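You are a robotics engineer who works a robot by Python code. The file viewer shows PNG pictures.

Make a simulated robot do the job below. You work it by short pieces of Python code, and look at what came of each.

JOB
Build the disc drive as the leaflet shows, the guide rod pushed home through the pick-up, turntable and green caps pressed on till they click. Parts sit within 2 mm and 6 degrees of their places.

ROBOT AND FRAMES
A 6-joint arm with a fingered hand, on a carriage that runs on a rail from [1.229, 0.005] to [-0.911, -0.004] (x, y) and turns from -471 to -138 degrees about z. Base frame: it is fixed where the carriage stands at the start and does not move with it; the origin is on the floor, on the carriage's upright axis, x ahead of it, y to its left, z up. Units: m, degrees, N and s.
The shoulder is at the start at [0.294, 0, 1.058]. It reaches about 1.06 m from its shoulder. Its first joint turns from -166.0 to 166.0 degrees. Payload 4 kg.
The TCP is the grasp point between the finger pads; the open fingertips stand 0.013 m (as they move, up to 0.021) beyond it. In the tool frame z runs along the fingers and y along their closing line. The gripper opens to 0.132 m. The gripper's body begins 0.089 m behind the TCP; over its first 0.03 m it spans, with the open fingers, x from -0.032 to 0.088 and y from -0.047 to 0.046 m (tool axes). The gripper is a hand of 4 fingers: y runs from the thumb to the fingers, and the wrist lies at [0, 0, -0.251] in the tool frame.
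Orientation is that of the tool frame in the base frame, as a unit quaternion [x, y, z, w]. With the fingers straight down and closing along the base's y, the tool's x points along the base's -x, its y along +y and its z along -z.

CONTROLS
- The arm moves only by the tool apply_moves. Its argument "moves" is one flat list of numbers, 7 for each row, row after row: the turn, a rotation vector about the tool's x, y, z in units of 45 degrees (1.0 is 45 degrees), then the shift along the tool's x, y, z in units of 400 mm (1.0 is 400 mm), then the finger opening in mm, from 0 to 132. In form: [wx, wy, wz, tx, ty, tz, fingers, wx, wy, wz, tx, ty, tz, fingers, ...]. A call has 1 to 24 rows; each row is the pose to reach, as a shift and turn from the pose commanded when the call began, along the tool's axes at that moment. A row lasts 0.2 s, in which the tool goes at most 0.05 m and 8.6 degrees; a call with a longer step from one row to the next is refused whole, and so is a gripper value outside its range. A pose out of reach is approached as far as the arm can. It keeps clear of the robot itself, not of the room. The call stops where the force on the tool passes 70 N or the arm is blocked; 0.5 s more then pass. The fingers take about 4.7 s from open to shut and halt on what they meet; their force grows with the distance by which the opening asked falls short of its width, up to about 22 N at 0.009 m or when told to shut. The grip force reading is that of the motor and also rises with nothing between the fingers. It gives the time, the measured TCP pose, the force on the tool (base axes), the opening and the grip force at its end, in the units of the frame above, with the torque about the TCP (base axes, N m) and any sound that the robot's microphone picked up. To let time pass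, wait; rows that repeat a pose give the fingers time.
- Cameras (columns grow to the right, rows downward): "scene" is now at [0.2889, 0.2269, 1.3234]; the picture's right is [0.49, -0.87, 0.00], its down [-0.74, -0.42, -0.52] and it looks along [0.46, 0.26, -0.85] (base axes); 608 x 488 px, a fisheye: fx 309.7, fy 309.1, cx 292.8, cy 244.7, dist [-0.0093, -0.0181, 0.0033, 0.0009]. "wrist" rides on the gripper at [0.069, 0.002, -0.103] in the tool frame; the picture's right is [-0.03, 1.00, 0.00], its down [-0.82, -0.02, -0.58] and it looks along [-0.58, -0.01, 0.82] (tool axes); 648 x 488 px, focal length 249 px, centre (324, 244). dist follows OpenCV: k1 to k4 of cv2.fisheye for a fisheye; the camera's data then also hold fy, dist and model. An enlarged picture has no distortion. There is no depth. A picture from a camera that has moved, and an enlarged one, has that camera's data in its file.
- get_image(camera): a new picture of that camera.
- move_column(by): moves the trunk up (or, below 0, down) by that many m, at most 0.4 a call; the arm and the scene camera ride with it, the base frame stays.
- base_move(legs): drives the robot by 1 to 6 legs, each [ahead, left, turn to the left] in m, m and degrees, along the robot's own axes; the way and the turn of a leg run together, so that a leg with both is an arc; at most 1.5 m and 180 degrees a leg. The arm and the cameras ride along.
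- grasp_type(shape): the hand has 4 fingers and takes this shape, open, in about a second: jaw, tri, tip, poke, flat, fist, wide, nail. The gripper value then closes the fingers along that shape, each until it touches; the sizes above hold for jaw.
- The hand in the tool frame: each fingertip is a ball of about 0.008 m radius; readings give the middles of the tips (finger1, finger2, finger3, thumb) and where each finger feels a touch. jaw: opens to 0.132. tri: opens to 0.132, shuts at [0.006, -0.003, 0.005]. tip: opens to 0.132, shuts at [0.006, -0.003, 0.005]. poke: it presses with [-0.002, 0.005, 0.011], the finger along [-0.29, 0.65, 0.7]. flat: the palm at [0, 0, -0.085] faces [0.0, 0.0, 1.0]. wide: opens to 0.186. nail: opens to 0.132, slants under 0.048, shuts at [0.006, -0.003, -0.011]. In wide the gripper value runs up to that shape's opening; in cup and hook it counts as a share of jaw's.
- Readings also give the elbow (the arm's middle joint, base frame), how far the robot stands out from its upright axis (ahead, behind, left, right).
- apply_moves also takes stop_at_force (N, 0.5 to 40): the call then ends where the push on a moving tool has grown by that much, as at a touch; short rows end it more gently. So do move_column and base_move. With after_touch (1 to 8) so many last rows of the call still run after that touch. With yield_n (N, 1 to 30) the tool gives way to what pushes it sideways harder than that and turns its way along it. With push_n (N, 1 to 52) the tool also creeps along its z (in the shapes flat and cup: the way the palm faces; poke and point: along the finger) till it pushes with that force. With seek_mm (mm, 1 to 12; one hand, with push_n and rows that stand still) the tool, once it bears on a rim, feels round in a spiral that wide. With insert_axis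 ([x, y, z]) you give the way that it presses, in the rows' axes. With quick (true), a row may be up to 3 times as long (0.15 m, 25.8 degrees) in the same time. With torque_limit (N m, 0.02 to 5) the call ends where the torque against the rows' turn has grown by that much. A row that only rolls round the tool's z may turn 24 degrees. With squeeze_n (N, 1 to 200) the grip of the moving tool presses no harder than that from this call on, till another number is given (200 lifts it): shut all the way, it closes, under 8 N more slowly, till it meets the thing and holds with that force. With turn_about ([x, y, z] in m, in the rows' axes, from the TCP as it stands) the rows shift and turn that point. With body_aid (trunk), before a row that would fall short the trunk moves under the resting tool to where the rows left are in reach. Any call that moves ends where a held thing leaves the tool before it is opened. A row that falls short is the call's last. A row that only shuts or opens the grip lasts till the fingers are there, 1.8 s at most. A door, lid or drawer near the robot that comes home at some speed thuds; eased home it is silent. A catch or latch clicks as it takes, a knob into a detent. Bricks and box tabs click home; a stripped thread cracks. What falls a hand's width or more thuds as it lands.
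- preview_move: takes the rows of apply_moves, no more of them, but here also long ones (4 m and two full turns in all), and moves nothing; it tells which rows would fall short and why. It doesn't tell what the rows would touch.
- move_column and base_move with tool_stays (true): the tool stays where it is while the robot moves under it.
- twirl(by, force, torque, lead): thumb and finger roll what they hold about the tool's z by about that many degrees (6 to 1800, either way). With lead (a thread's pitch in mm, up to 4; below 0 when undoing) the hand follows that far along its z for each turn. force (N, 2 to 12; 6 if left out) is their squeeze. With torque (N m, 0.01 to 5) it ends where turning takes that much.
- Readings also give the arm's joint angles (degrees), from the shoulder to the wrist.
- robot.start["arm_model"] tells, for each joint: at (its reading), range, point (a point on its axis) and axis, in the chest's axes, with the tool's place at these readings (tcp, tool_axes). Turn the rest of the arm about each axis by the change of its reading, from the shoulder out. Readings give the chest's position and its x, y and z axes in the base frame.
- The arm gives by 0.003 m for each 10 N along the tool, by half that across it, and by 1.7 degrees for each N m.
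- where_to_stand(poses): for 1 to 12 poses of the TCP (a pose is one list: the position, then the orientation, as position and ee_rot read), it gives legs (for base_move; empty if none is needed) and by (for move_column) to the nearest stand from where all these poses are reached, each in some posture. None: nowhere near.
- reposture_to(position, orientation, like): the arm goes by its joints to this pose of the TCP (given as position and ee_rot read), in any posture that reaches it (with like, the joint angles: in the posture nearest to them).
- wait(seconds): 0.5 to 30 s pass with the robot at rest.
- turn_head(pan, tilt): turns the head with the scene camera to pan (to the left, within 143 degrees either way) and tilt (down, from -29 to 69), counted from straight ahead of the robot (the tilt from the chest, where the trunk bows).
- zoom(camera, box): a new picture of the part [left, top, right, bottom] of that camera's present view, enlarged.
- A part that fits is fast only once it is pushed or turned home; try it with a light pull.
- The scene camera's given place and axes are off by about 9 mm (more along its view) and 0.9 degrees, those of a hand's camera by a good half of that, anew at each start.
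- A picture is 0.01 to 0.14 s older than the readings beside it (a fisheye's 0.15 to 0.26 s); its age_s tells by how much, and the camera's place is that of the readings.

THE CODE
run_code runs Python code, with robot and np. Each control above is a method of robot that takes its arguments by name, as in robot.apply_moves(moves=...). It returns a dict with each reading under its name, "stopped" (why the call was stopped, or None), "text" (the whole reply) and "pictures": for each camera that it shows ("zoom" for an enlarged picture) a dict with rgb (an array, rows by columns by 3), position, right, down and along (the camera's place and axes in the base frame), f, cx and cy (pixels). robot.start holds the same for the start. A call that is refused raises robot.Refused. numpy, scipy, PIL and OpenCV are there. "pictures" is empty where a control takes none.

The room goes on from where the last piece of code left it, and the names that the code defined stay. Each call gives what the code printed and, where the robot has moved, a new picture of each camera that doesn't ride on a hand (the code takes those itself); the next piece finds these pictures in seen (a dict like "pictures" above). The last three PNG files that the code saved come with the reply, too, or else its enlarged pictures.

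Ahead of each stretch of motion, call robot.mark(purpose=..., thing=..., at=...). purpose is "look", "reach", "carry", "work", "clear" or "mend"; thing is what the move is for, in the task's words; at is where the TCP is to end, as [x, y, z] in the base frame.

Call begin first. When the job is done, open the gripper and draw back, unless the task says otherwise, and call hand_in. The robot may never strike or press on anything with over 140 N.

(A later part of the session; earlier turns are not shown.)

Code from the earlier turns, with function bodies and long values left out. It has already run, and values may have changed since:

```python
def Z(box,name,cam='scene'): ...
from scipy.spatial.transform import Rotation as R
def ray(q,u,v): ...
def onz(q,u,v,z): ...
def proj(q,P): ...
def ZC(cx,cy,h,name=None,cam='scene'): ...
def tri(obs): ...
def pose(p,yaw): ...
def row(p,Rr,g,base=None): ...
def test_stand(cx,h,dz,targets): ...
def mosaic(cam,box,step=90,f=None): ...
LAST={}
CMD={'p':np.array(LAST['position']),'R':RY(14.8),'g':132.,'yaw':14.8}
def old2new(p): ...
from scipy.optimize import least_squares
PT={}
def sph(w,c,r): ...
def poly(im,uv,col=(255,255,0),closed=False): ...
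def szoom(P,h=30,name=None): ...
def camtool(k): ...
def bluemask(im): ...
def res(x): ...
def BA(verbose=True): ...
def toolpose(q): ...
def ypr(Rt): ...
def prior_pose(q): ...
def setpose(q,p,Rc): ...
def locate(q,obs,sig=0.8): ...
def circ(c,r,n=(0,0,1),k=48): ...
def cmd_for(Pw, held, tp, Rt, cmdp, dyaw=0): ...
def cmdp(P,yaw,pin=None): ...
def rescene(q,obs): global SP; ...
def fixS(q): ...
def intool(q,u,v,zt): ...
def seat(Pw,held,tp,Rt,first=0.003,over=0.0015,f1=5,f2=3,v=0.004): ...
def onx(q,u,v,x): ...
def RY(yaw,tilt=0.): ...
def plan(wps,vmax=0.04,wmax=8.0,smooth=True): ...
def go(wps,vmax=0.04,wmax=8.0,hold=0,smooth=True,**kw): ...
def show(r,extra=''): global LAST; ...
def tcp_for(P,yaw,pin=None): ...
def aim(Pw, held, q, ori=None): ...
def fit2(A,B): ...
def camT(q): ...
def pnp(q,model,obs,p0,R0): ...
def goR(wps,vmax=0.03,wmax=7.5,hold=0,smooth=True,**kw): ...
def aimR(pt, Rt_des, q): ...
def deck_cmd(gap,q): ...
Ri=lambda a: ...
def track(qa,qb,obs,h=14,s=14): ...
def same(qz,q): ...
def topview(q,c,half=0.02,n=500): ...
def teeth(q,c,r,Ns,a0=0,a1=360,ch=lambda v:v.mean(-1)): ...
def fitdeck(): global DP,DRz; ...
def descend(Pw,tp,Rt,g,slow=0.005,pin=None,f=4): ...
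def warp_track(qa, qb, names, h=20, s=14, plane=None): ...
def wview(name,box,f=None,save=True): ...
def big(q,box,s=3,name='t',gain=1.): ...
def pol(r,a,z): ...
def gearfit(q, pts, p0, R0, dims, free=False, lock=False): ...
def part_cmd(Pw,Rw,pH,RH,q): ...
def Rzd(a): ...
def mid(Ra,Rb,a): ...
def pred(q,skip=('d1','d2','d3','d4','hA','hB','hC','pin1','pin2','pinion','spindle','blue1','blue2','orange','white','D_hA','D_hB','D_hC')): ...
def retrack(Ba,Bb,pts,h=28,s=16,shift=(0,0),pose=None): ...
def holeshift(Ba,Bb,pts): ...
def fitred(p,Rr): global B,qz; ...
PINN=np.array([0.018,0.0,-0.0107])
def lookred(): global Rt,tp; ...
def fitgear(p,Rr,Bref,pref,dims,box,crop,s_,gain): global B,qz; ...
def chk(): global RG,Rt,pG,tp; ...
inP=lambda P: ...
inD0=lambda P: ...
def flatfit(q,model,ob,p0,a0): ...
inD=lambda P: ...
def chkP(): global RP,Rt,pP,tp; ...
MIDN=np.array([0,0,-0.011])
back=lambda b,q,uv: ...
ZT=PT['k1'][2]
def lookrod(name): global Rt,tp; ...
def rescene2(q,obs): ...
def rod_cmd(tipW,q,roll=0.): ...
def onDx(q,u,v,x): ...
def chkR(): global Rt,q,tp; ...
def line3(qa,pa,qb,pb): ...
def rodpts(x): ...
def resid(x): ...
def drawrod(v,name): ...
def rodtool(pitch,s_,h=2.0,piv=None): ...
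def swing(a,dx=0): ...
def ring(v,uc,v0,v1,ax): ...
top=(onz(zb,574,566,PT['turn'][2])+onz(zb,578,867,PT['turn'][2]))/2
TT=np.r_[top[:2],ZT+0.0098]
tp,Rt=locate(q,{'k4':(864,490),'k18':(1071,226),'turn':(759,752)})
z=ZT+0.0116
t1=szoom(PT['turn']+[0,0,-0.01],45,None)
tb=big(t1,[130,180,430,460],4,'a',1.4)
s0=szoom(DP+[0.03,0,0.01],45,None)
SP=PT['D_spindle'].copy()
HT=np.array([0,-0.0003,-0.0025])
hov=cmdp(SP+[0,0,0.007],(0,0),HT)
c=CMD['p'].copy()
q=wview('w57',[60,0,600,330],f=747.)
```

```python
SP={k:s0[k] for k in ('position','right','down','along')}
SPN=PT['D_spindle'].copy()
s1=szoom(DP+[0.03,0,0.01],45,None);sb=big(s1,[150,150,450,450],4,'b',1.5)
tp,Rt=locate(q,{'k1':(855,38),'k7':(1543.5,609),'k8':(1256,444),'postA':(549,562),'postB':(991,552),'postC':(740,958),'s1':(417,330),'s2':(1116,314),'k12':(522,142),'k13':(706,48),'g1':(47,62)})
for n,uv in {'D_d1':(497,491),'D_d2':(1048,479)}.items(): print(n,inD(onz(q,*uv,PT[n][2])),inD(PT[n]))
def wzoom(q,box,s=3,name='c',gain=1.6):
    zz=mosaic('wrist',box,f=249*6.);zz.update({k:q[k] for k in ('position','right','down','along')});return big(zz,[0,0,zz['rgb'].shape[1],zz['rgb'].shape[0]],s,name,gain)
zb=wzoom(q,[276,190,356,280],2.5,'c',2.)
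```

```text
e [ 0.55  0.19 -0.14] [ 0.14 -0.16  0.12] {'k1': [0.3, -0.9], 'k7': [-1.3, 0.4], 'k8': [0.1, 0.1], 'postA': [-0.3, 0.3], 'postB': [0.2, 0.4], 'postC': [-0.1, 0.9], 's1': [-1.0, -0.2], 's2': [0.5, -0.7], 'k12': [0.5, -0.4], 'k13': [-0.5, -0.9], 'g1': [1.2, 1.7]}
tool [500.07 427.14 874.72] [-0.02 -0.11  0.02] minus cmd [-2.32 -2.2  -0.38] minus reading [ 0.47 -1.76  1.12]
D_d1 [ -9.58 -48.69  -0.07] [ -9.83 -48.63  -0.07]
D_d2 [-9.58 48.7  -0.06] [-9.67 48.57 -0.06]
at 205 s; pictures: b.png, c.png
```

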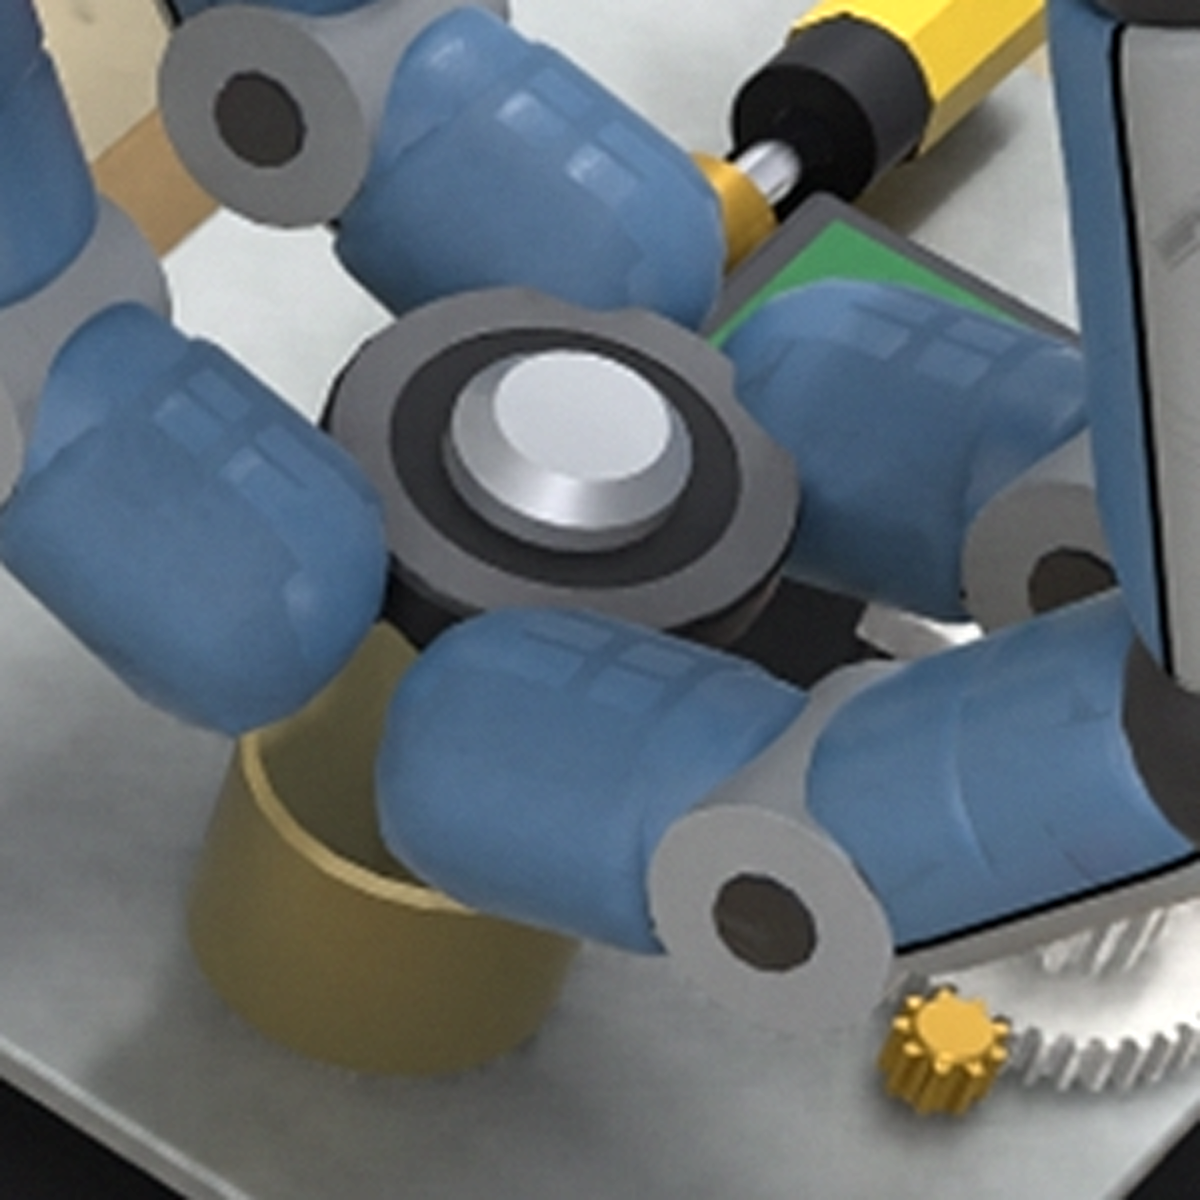

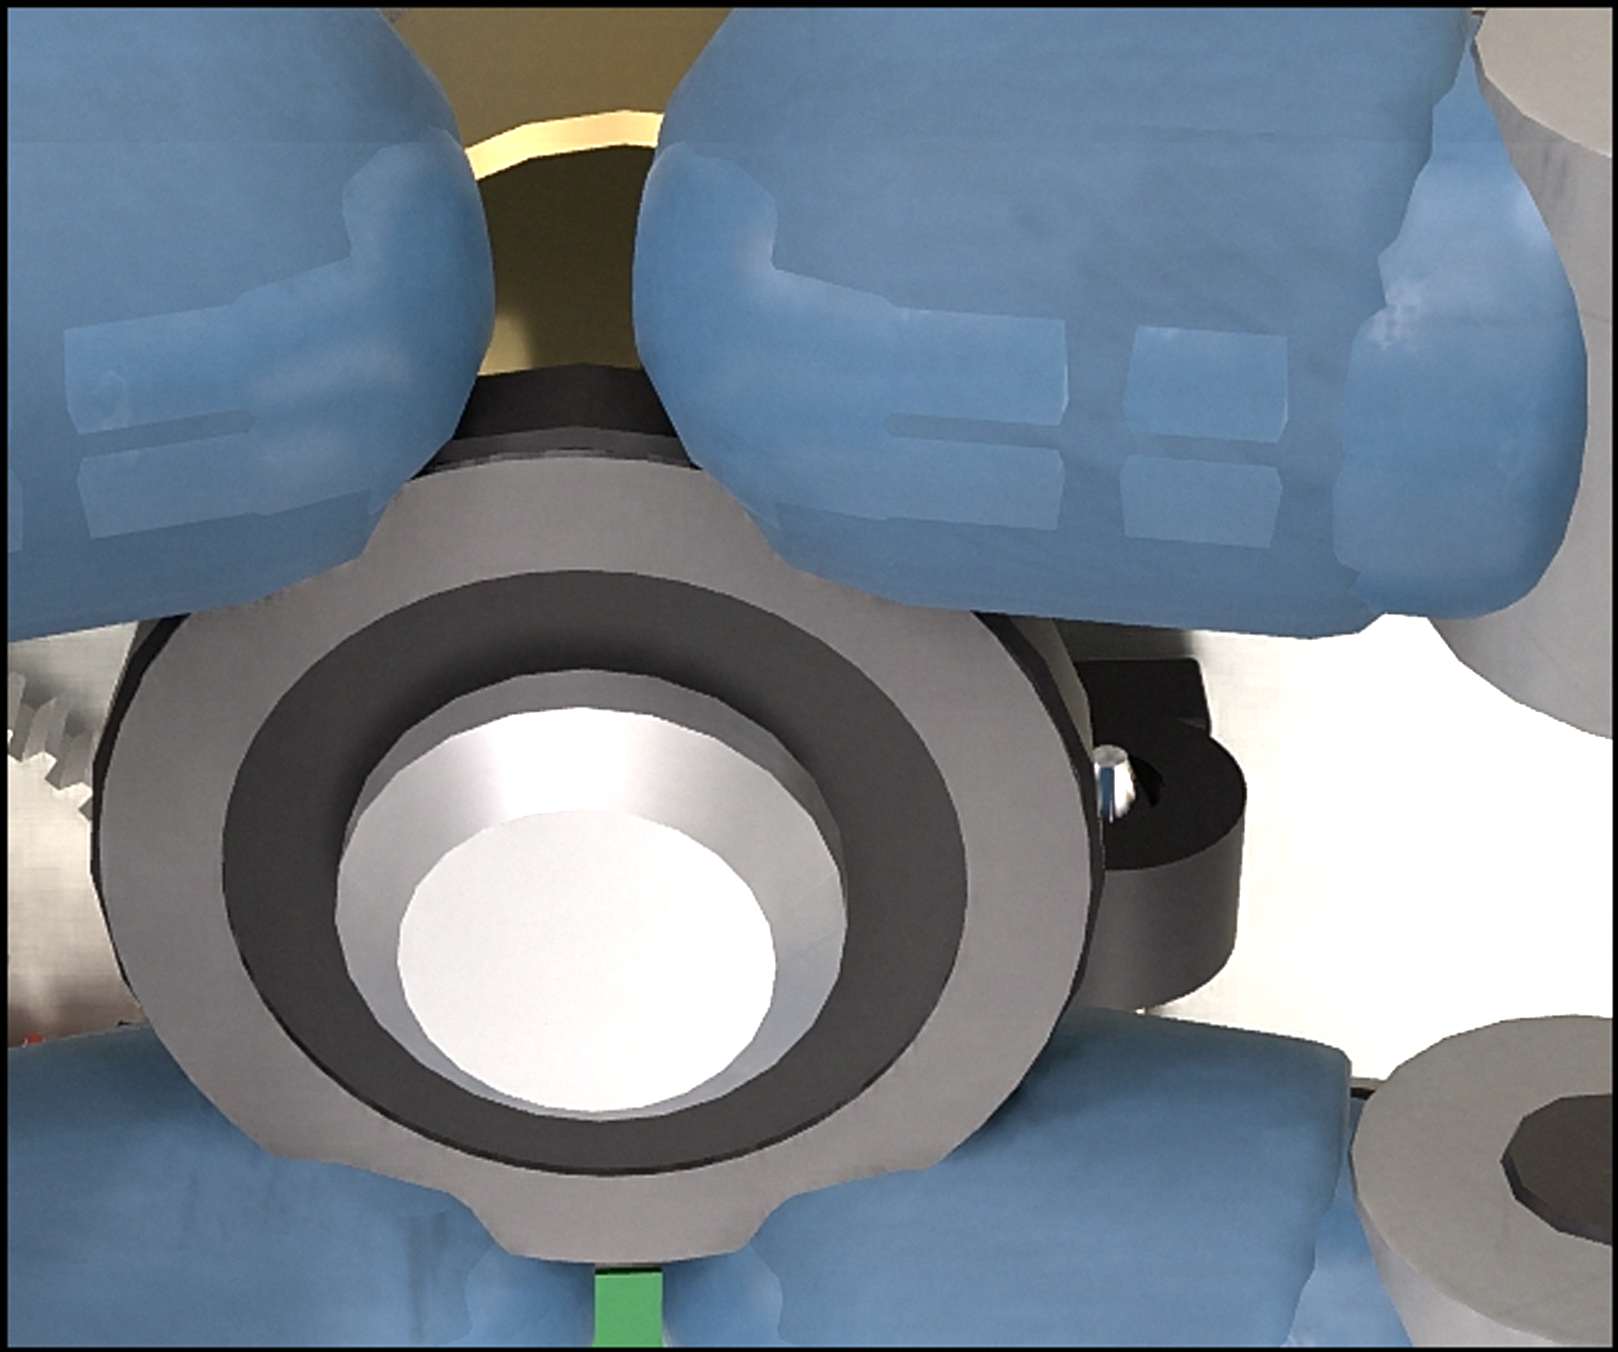

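```python
th=np.linspace(0,2*np.pi,361)
def fitrings(obs,P0,wt=None,prior=None):
    def f(x):
        Rr=R.from_rotvec([x[3],x[4],0],degrees=True);o=[]
        for v,sig,rs in obs:
            for (d,h),ext in rs:
                uv=proj(v,P0+x[:3]/1000+Rr.apply(np.c_[d/2*np.cos(th),d/2*np.sin(th),h+0*th]/1000))
                m=[uv[:,0].min(),uv[:,0].max(),uv[:,1].min(),uv[:,1].max()]
                o+=[(a-b)/sig for a,b in zip(m,ext) if b is not None]
        if prior: o+=[x[3]/prior,x[4]/prior]
        return o
    s=least_squares(f,np.zeros(5),diff_step=None);print('tilt',np.round(s.x[3:],2),'res',np.round(s.fun,1))
    return P0+s.x[:3]/1000,R.from_rotvec([s.x[3],s.x[4],0],degrees=True)
TR=[(10.7,15.82),(14.74,13.76),(21.71,12.17),(29.04,12.1)]
ow=(zb,2.,list(zip(TR,[(398,776,811,1112),(335,848,707,1121),(222,968,570,1175),(101,1091,456,1264)])))
os_=(sb,4.,list(zip(TR,[(493,671,351,479),(451,692,None,530),(389,741,327,589),(329,799,286,None)])))
for o in ([ow],[ow,os_]):
    Pb,Rb=fitrings(o,SPN+[0,0,0.007]);print((Pb-SPN)*1000,np.round(Rt.inv().apply(Pb-tp)*1000,2))
print(proj(sb,PT['D_pinion']))
```

```text
tilt [ 2.42 -1.02] res [ 0.5 -0.5 -0.1 -0.1  0.8 -0.7  0.9 -0.2  0.9 -0.7  0.7  0.3 -1.2  1.  -1.2 -0.2]
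[-1.3665 -0.5751  8.3211] [ 0.24  0.33 -3.  ]
tilt [ 2.76 -0.76] res [-0.3 -0.6  0.8  0.9  0.1 -0.4  1.5  0.6  0.2 -0.   1.1  0.8 -2.   2.  -1.   0.3 -1.2 -2.2  2.4  2.8 -1.3 -2.   2.1 -1.7 -2.2  2.6  2.6 -1.5 -2.   2.3]
[-1.6585 -0.4919  8.6952] [ 0.53  0.41 -3.37]
[ 950.8901 1037.6798]
at 205 s; pictures: none, as the robot has not moved
```

```python
pH=np.array([0.0003,0.00035,-0.0031]);RH=Rt.inv()*R.from_rotvec([2.5,-0.9,0],degrees=True)
SPN=PT['D_spindle']+[0.00012,0,0]
pc,Rc=part_cmd(SPN+[-0.0003,-0.0002,0.0015],R.identity(),pH,RH,q);print((pc-CMD['p'])*1000,ypr(Rc))
goR([(pc+[0,0,0.003],Rc,0),(pc,Rc,0)],vmax=0.003,wmax=2,hold=2,stop_at_force=3)
q0=q;q=wview('w58',[60,0,600,330],f=747.)
zb=wzoom(q,[276,190,356,280],2.5,'c',2.)
```

```text
[ 1.1983  0.2165 -6.9107] [ 0.02  0.9  -2.5 ]
t 206.4 p [0.5018 0.4271 0.8687] cmd [0.5036 0.4296 0.8682] F [1.1, -0.4, 0.6] T [0.0, -0.01, 0.01] open 0.0049 gf 6.6 
    | mean force: [0.31, -0.05, 0.37] | touch: [[0.0135, 0.006, -0.0117], [-0.0126, 0.0047, -0.0119], [-0.0135, -0.0056, -0.0121], [0.0133, -0.0073, -0.0121]]
at 206 s; pictures: scene, w58.png, c.png
```

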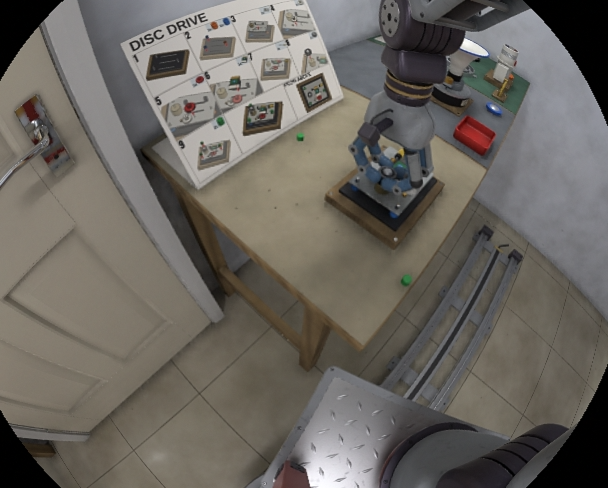

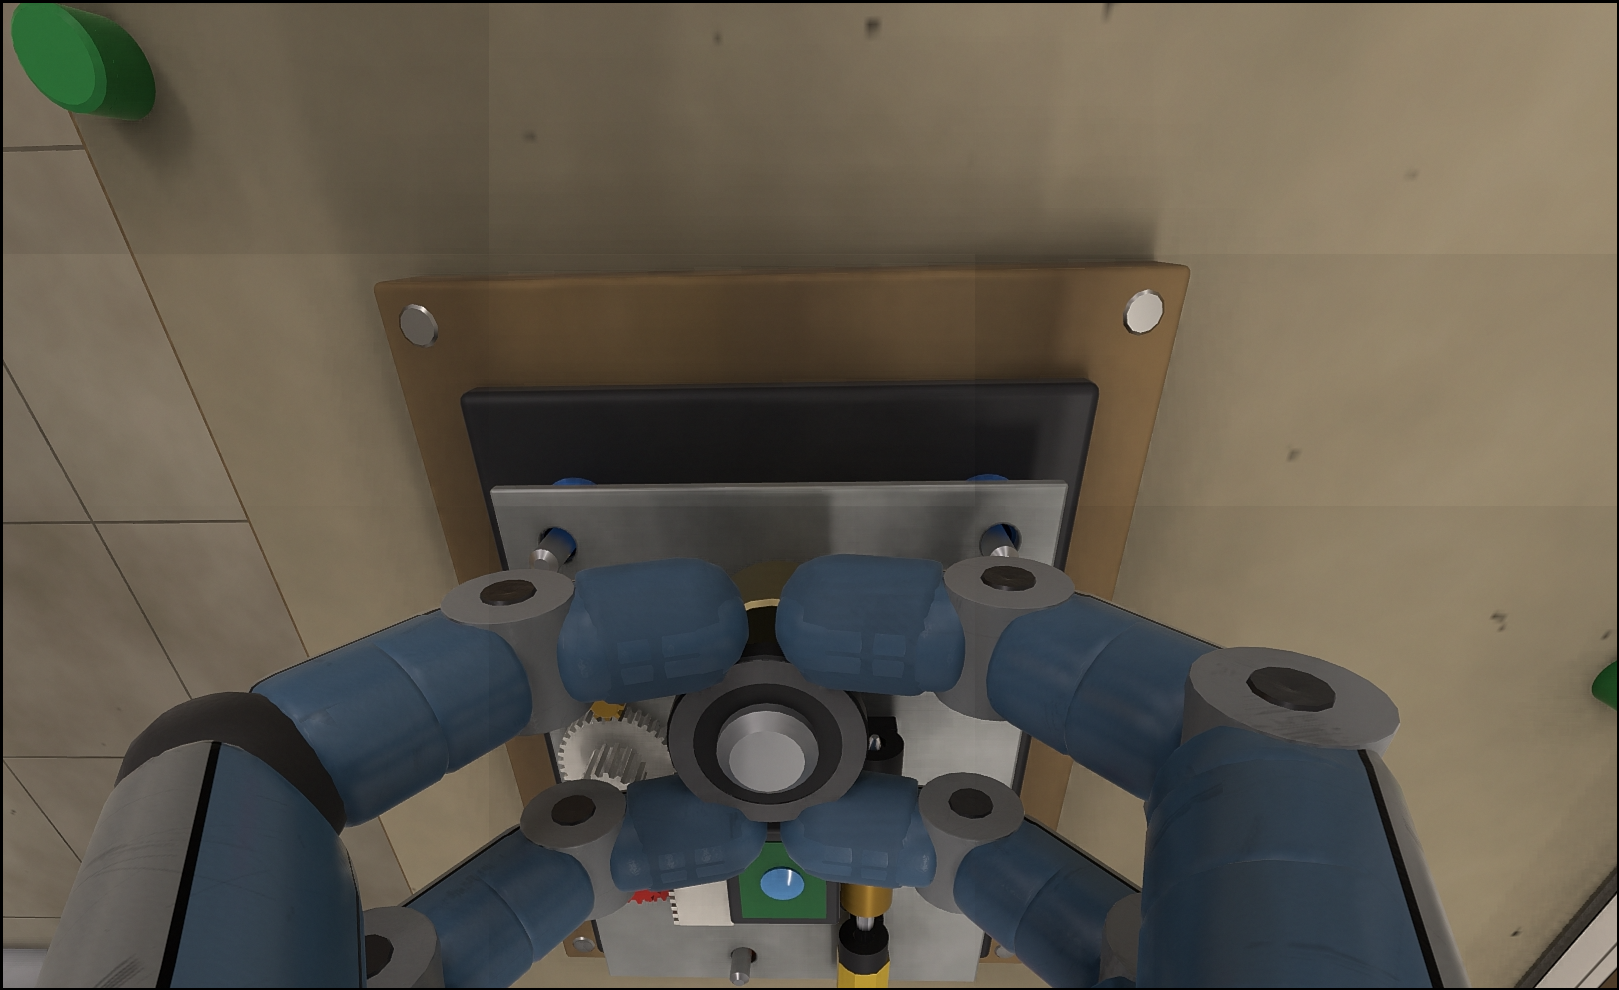

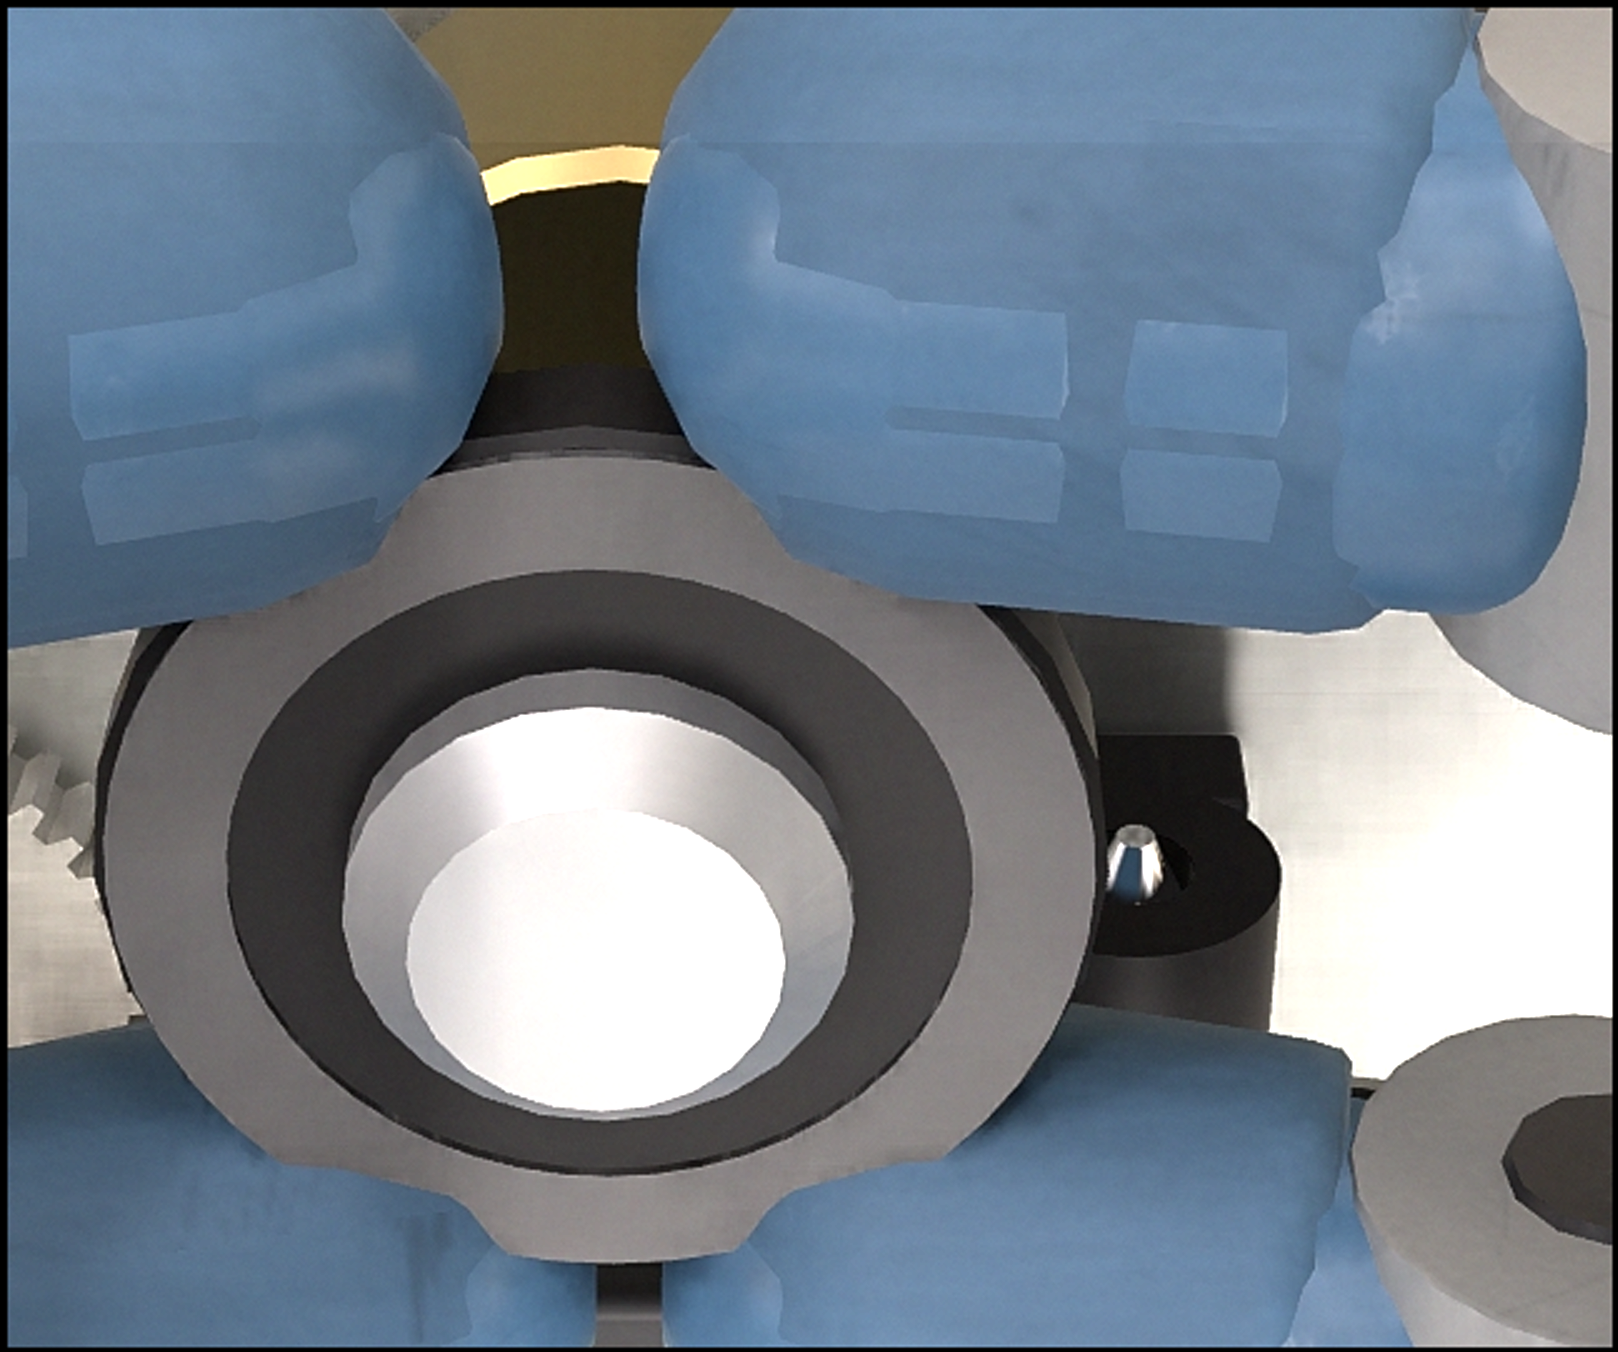

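```python
LM=['k1','k7','k8','postC','s1','s2','k12','k13','k15','s4']
tp,Rt=locate(q,warp_track(q0,q,LM));zb.update({k:q[k] for k in ('position','right','down','along')})
ow=(zb,2.,list(zip(TR,[(406,785,810,1112),(342,855,707,1121),(226,973,570,1175),(104,1095,456,1264)])))
Pb,Rb=fitrings([ow],SPN);print((Pb-SPN)*1000,np.round(Rt.inv().apply(Pb-tp)*1000,2))
```

```text
e [-0.95 -0.6  -0.2 ] [ 0.15 -0.08  0.03] {'k8': [0.1, -0.2], 's1': [-0.2, -0.3], 's2': [-0.3, -0.0], 'k12': [0.4, 0.2], 'k13': [-0.2, 0.1], 'k15': [0.2, 0.2]}
tool [501.99 427.5  868.18] [-0.01  0.95 -2.36] minus cmd [-1.6  -2.05  0.  ] minus reading [ 0.19  0.4  -0.52]
tilt [-1.54 -0.01] res [ 0.8 -0.5  0.2 -0.1  0.4 -0.9  0.8 -0.2  1.  -0.8  0.6  0.3 -1.   1.1 -1.3 -0.2]
[ 0.5179 -0.2686  1.7438] [ 0.21  0.15 -2.96]
at 206 s; pictures: none, as the robot has not moved
```

```python
robot.mark(purpose='work',thing='turntable',at=[float(x) for x in tp+[-0.0005,0.0003,-0.009]])
Rc=R.from_rotvec([1.0,0,0],degrees=True)*CMD['R'];c=CMD['p']+[-0.0002,0.0001,0]
goR([(c+[0,0,-0.002],Rc,0),(c+[0,0,-0.0098],Rc,0)],vmax=0.0012,hold=2,stop_at_force=6,smooth=False)
q0=q;q=wview('w59',[60,0,600,330],f=747.,save=False)
tp,Rt=locate(q,warp_track(q0,q,LM))
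zb=wzoom(q,[276,190,356,280],2.5,'c',2.)
s1=szoom(DP+[0.03,0,0.01],45,None);sb=big(s1,[150,150,450,450],4,'b',1.5)
```

```text
t 208.8 p [0.5017 0.4265 0.858 ] cmd [0.5034 0.4297 0.8584] F [0.9, 1.7, 3.8] T [0.03, -0.02, 0.01] open 0.0051 gf 7.0 
    | mean force: [0.1, 1.35, 3.91] | touch: [[0.0135, 0.006, -0.0122], [-0.0139, 0.0055, -0.0127], [-0.0138, -0.0057, -0.0121], [0.0129, -0.0076, -0.0123]] | heard: snap
e [1.02 0.47 0.93] [0.15 0.03 0.04] {'k1': [0.2, -4.3], 'k8': [-0.4, 0.4], 's1': [0.3, 0.1], 's2': [-0.3, 0.1], 'k12': [-0.3, 0.5], 'k13': [0.2, 0.8], 'k15': [0.2, 0.1]}
tool [501.34 427.26 858.79] [-0.    1.01 -1.6 ] minus cmd [-2.04 -2.39  0.41] minus reading [-0.36  0.76  0.79]
at 209 s; pictures: scene, c.png, b.png
```

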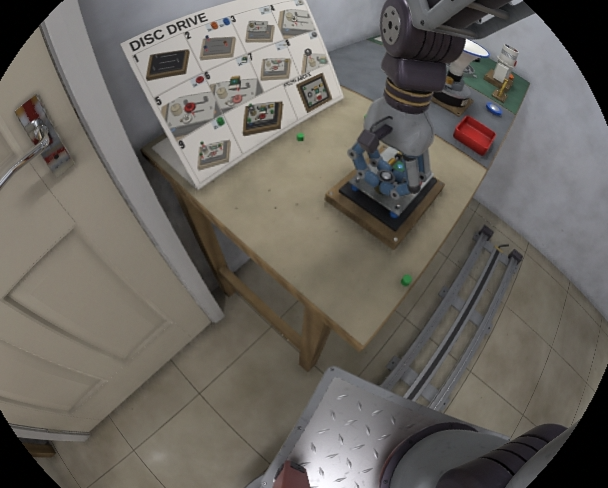

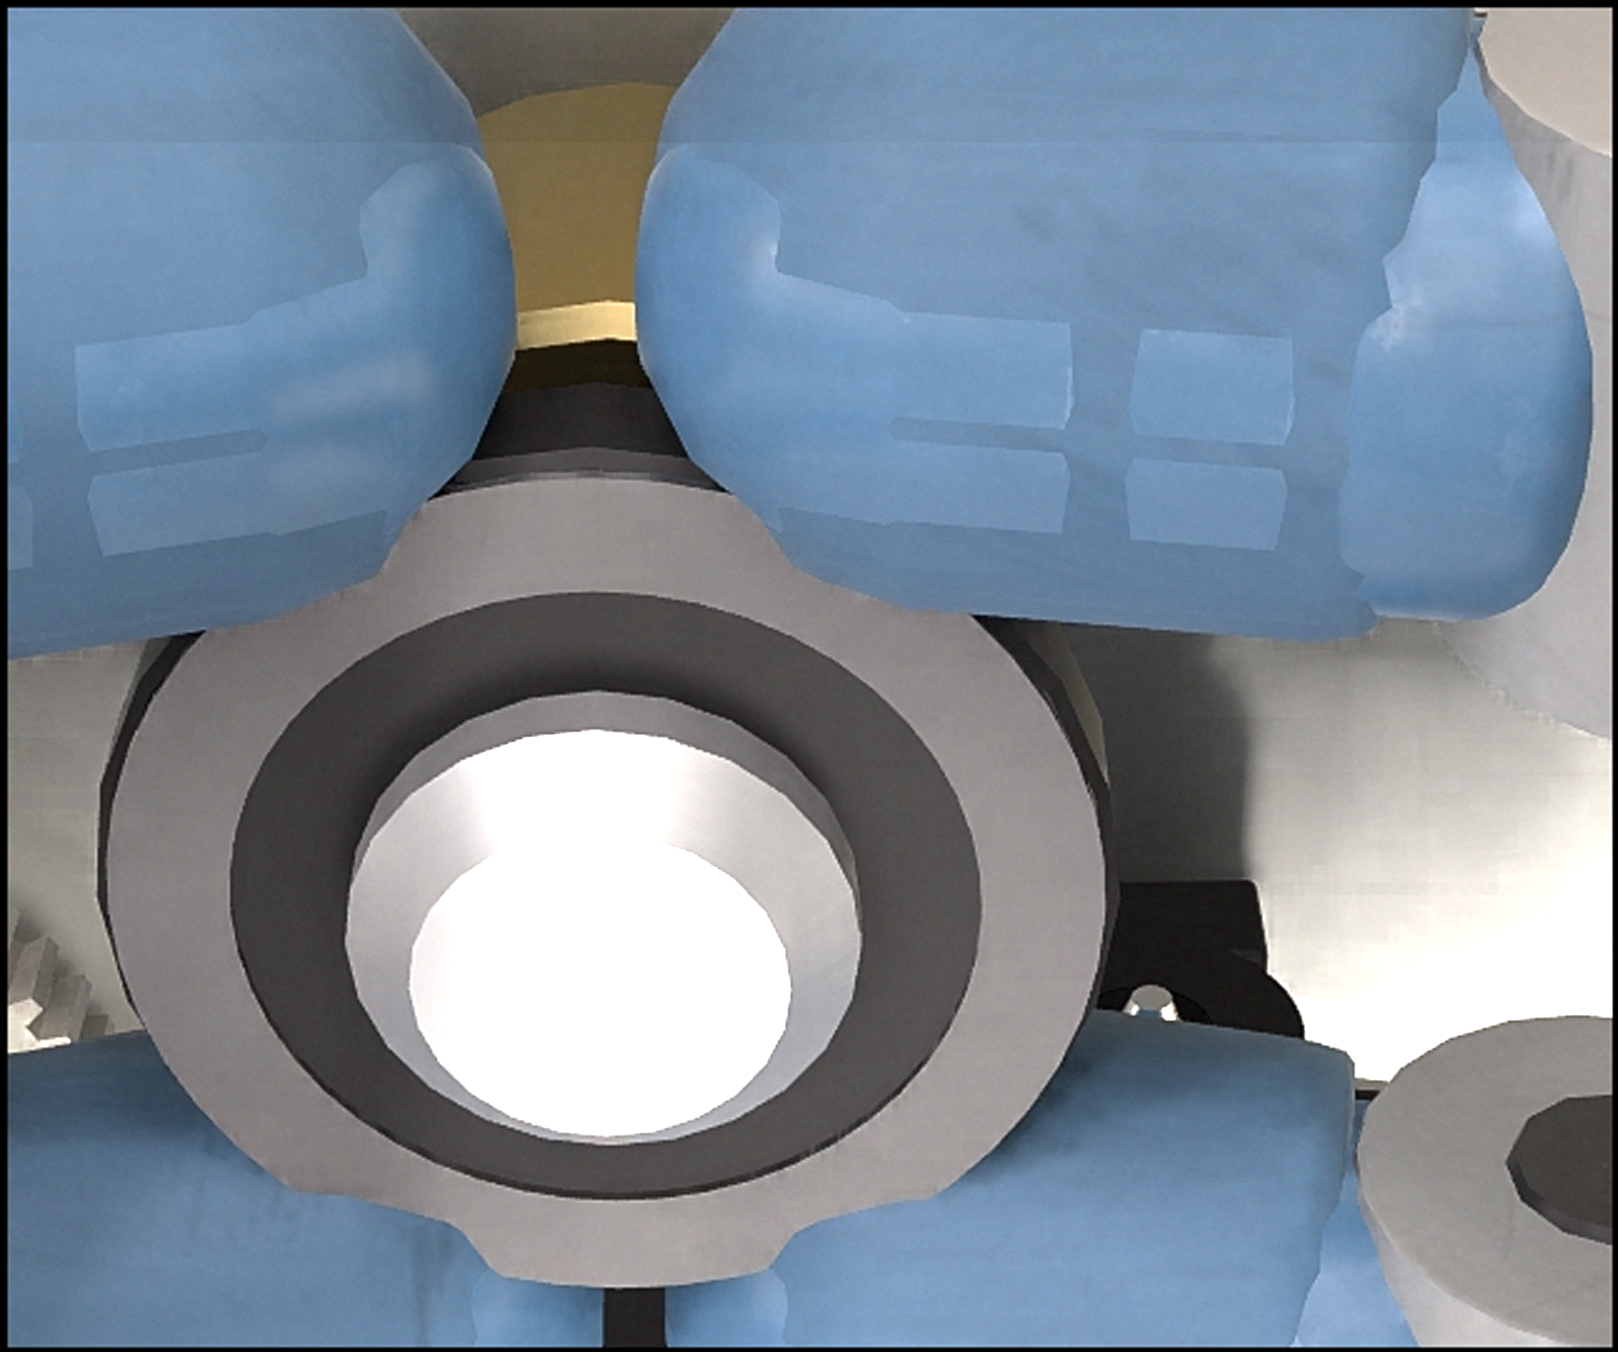

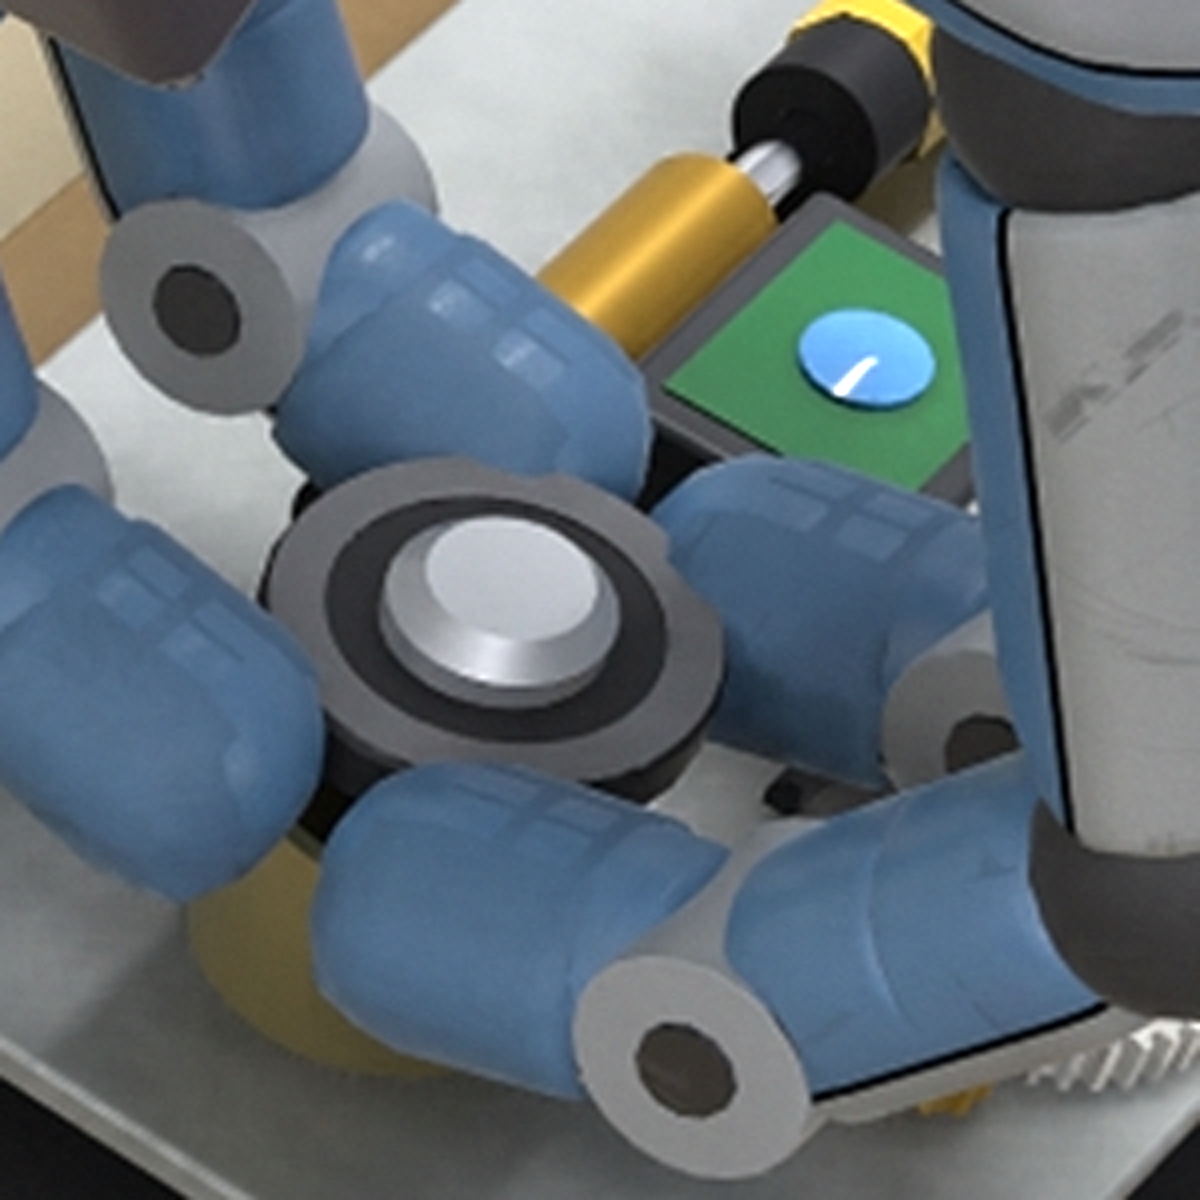

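```python
ow=(zb,2.,list(zip(TR,[(410,792,None,1138),(345,862,729,1145),(230,982,592,1199),(107,1105,477,1288)])))
Pb,Rb=fitrings([ow],SPN);print('hub bottom in deck',inD(Pb),inD(SPN))
for n in ['g1','g2','g3','D_pinion']: print(n,PT[n],inD(PT[n]))
O1=(-145,4);G1=np.r_[PT['g1'][:2],ZT+0.008]
mv=row(CMD['p']+[0,0,0.03],CMD['R'],24)+row(cmdp(G1+[0,0,0.03],O1,PINN),RY(*O1),24)+row(cmdp(G1-[0,0,0.003],O1,PINN),RY(*O1),24)+row(cmdp(G1+[0,0,0.05],O1,PINN),RY(*O1),24)+row(cmdp(PT['postA'],O1,PINN),RY(*O1),24)
print(robot.preview_move(moves=mv)['text'])
print(LAST['joint angles'],LAST["joints allow a turn about the tool's z of"]);print([(j['at'],j['range']) for j in robot.start['arm_model']['joints']] if isinstance(robot.start['arm_model'],dict) and 'joints' in robot.start['arm_model'] else robot.start['arm_model'])
```

```text
tilt [-0.32  0.02] res [ 0.7 -0.7 -0.7  0.8 -0.6  1.2 -0.   0.7 -0.8  0.5  0.3 -1.1  1.1 -1.2 -0.1]
hub bottom in deck [16.09 -0.25 18.11] [16.13 -0.02 24.7 ]
g1 [0.4147 0.3112 0.8134] [ -70.83 -116.58  -31.31]
g2 [0.5369 0.6383 0.8132] [ 52.26 210.18 -31.46]
g3 [0.6975 0.5836 0.8133] [212.75 154.98 -31.39]
D_pinion [0.5159 0.3936 0.8496] [ 30.62 -34.53   4.95]
every row is in reach
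fingertips at the last pose, as now bent (base frame): [[0.49, 0.38, 0.854], [0.461, 0.359, 0.856], [0.45, 0.374, 0.856], [0.479, 0.395, 0.854]]
[-36.2, 17.4, 0.0, 118.3, -0.4, 46.2, -38.7] [210.0, -130.0]
{'at': [-127.75, 8.49, 0.0, 98.77, 0.0, 72.74, 37.76], 'range': [[-164.0, 164.0], [-84.0, 118.0], [0.0, 0.0], [2.0, 147.0], [-164.0, 164.0], [-115.0, 115.0], [-172.0, 172.0]], 'point': [[0.0, 0.0, -0.1625], [0.0, 0.0, 0.0], [-0.0115, 0.0149, 0.1258], [-0.0626, 0.0808, 0.4134], [-0.1402, 0.1811, 0.416], [-0.2897, 0.3741, 0.3401], [-0.2897, 0.3741, 0.2701]], 'axis': [[0.0, 0.0, -1.0], [-0.7907, -0.6122, 0.0], [0.0, 0.0, 0.0], [-0.7907, -0.6122, 0.0], [-0.5846, 0.7551, -0.2968], [-0.7907, -0.6122, 0.0], [0.0, 0.0, -1.0]], 'slides': [False, False, False, False, False, False, False], 'tcp': [-0.2897, 0.3741, 0.0888], 'tool_axes': [[-1.0, 0.0001, 0.0], [0.0001, 1.0, 0.0], [0.0, 0.0, -1.0]]}
at 209 s; pictures: scene
```

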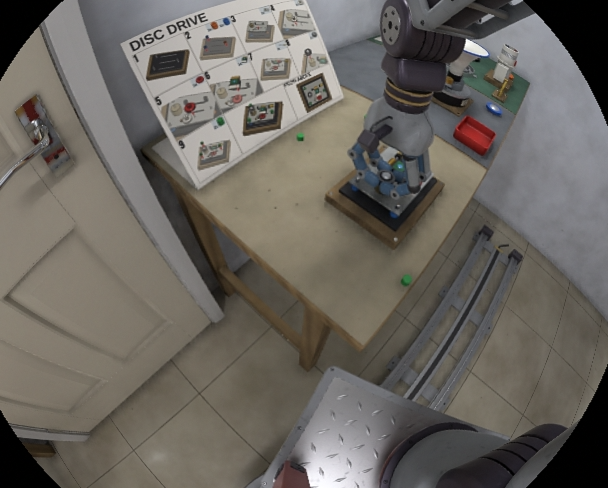

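```python
c=CMD['p']+[0,0.0003,0.0015]
robot.mark(purpose='clear',thing='turntable',at=[float(x) for x in tp+[0,0,0.028]])
goR([(c,CMD['R'],24)],hold=4)
goR([(c+[0,0,0.027],CMD['R'],24)],vmax=0.009)
OFF=np.array([-0.001,-0.001,-0.0003])
hov=cmdp(G1+[0,0,0.025],O1,PINN)
robot.mark(purpose='reach',thing='green cap',at=[float(x) for x in tcp_for(G1,O1,PINN)])
goR([(np.r_[hov[:2]+[0.025,0.03],0.875],RY(-115,4),24),(hov,RY(*O1),24)],vmax=0.02,wmax=8.3,hold=2)
q=wview('w60',[60,0,600,330],f=747.);pred(q)
s1=szoom(DP+[0.04,0,0.01],45,'b')
```

```text
t 210.3 p [0.5017 0.4264 0.858 ] cmd [0.5034 0.43   0.8599] F [0.0, -0.4, 0.1] T [0.03, -0.02, 0.0] open 0.0249 gf 0.1 
    | mean force: [-0.07, 0.05, 1.06]
t 211.3 p [0.5015 0.428  0.8864] cmd [0.5034 0.43   0.8869] F [-0.3, -0.1, 0.4] T [-0.01, -0.04, 0.02] open 0.0249 gf 0.0 
t 215.4 p [0.3999 0.2979 0.8252] cmd [0.4003 0.3015 0.8261] F [0.1, -0.3, 0.0] T [0.01, 0.03, 0.01] open 0.0249 gf 0.0 
    | mean force: [0.17, 0.22, -0.7]
{'g1': (756, 542), 'k6': (263, 480), 'red': (306, 417), 'k12': (322, 142), 'red2': (257, 416)}
at 215 s; pictures: scene, w60.png, b.png
```

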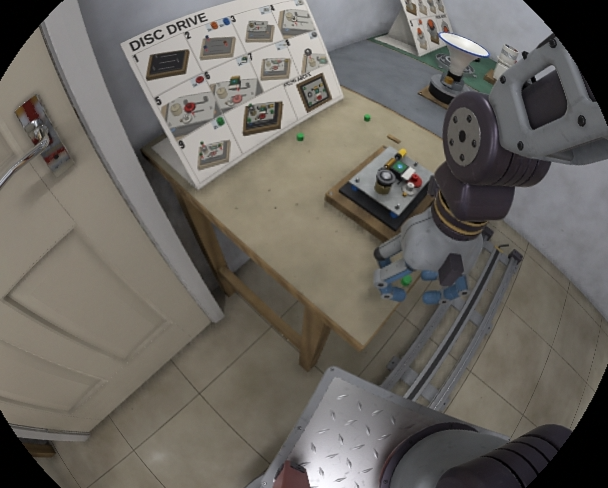

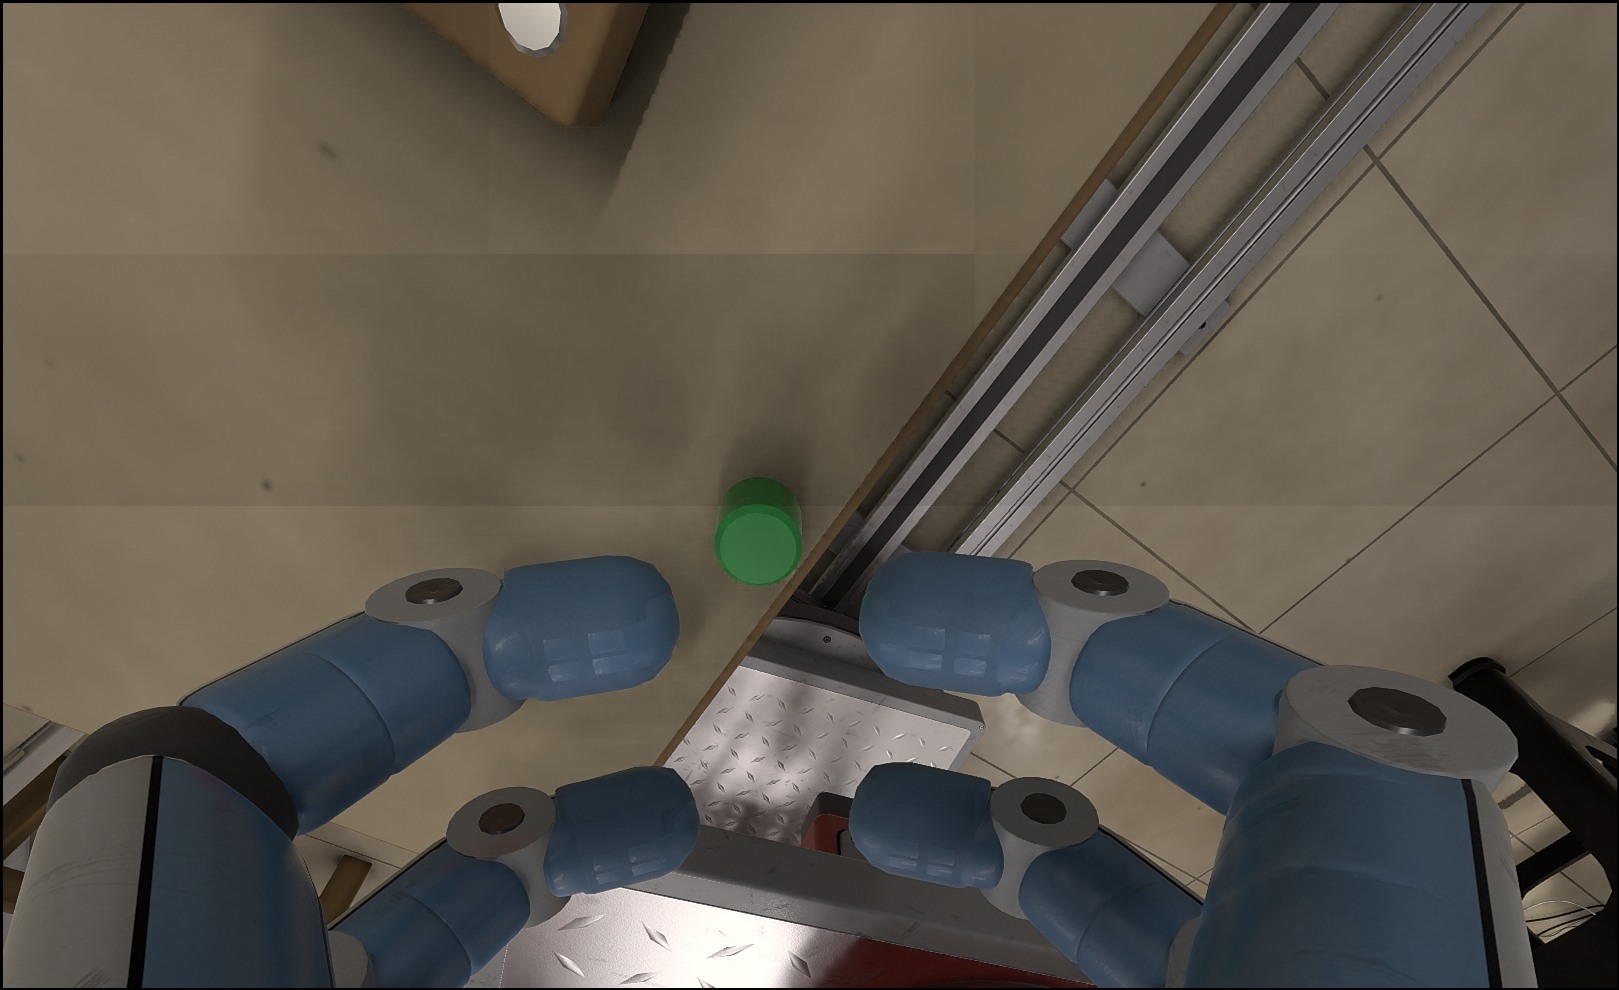

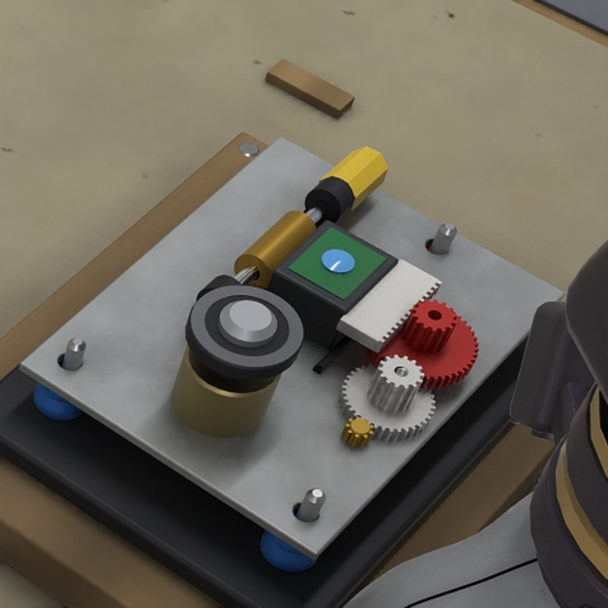

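```python
tp,Rt=locate(q,{'g1':(758.5,549),'k6':(266,485),'k12':(327,150)})
zb=wzoom(q,[285,150,345,205],3,'c',1.6)
print((tp+Rt.apply(PINN)-G1)*1000)
print('edge',onz(q,800,570,ZT),onz(q,1060,238,ZT))
for z,d in [(0,13),(10.2,13),(11.1,11.2)]:
    uv=proj(zb,np.r_[G1[:2],ZT]+np.c_[d/2*np.cos(th),d/2*np.sin(th),z+0*th]/1000);print(z,d,np.round([uv[:,0].min(),uv[:,0].max(),uv[:,1].min(),uv[:,1].max()]))
```

```text
e [ 0.62  0.68 -0.44] [0.05 0.01 0.16] {'g1': [0.2, -0.4], 'k6': [0.1, 0.1], 'k12': [-0.2, 0.1]}
tool [398.89 298.7  824.66] [-144.86    3.4    -2.21] minus cmd [-1.46 -2.82 -1.46] minus reading [-1.01  0.8  -0.54]
[-0.4484 -1.8123 23.8256]
edge [0.4106 0.3003 0.8022] [0.471  0.2992 0.8022]
0 13 [283. 745. 192. 632.]
10.2 13 [258. 751. 343. 801.]
11.1 11.2 [290. 717. 392. 788.]
at 215 s; pictures: c.png
```

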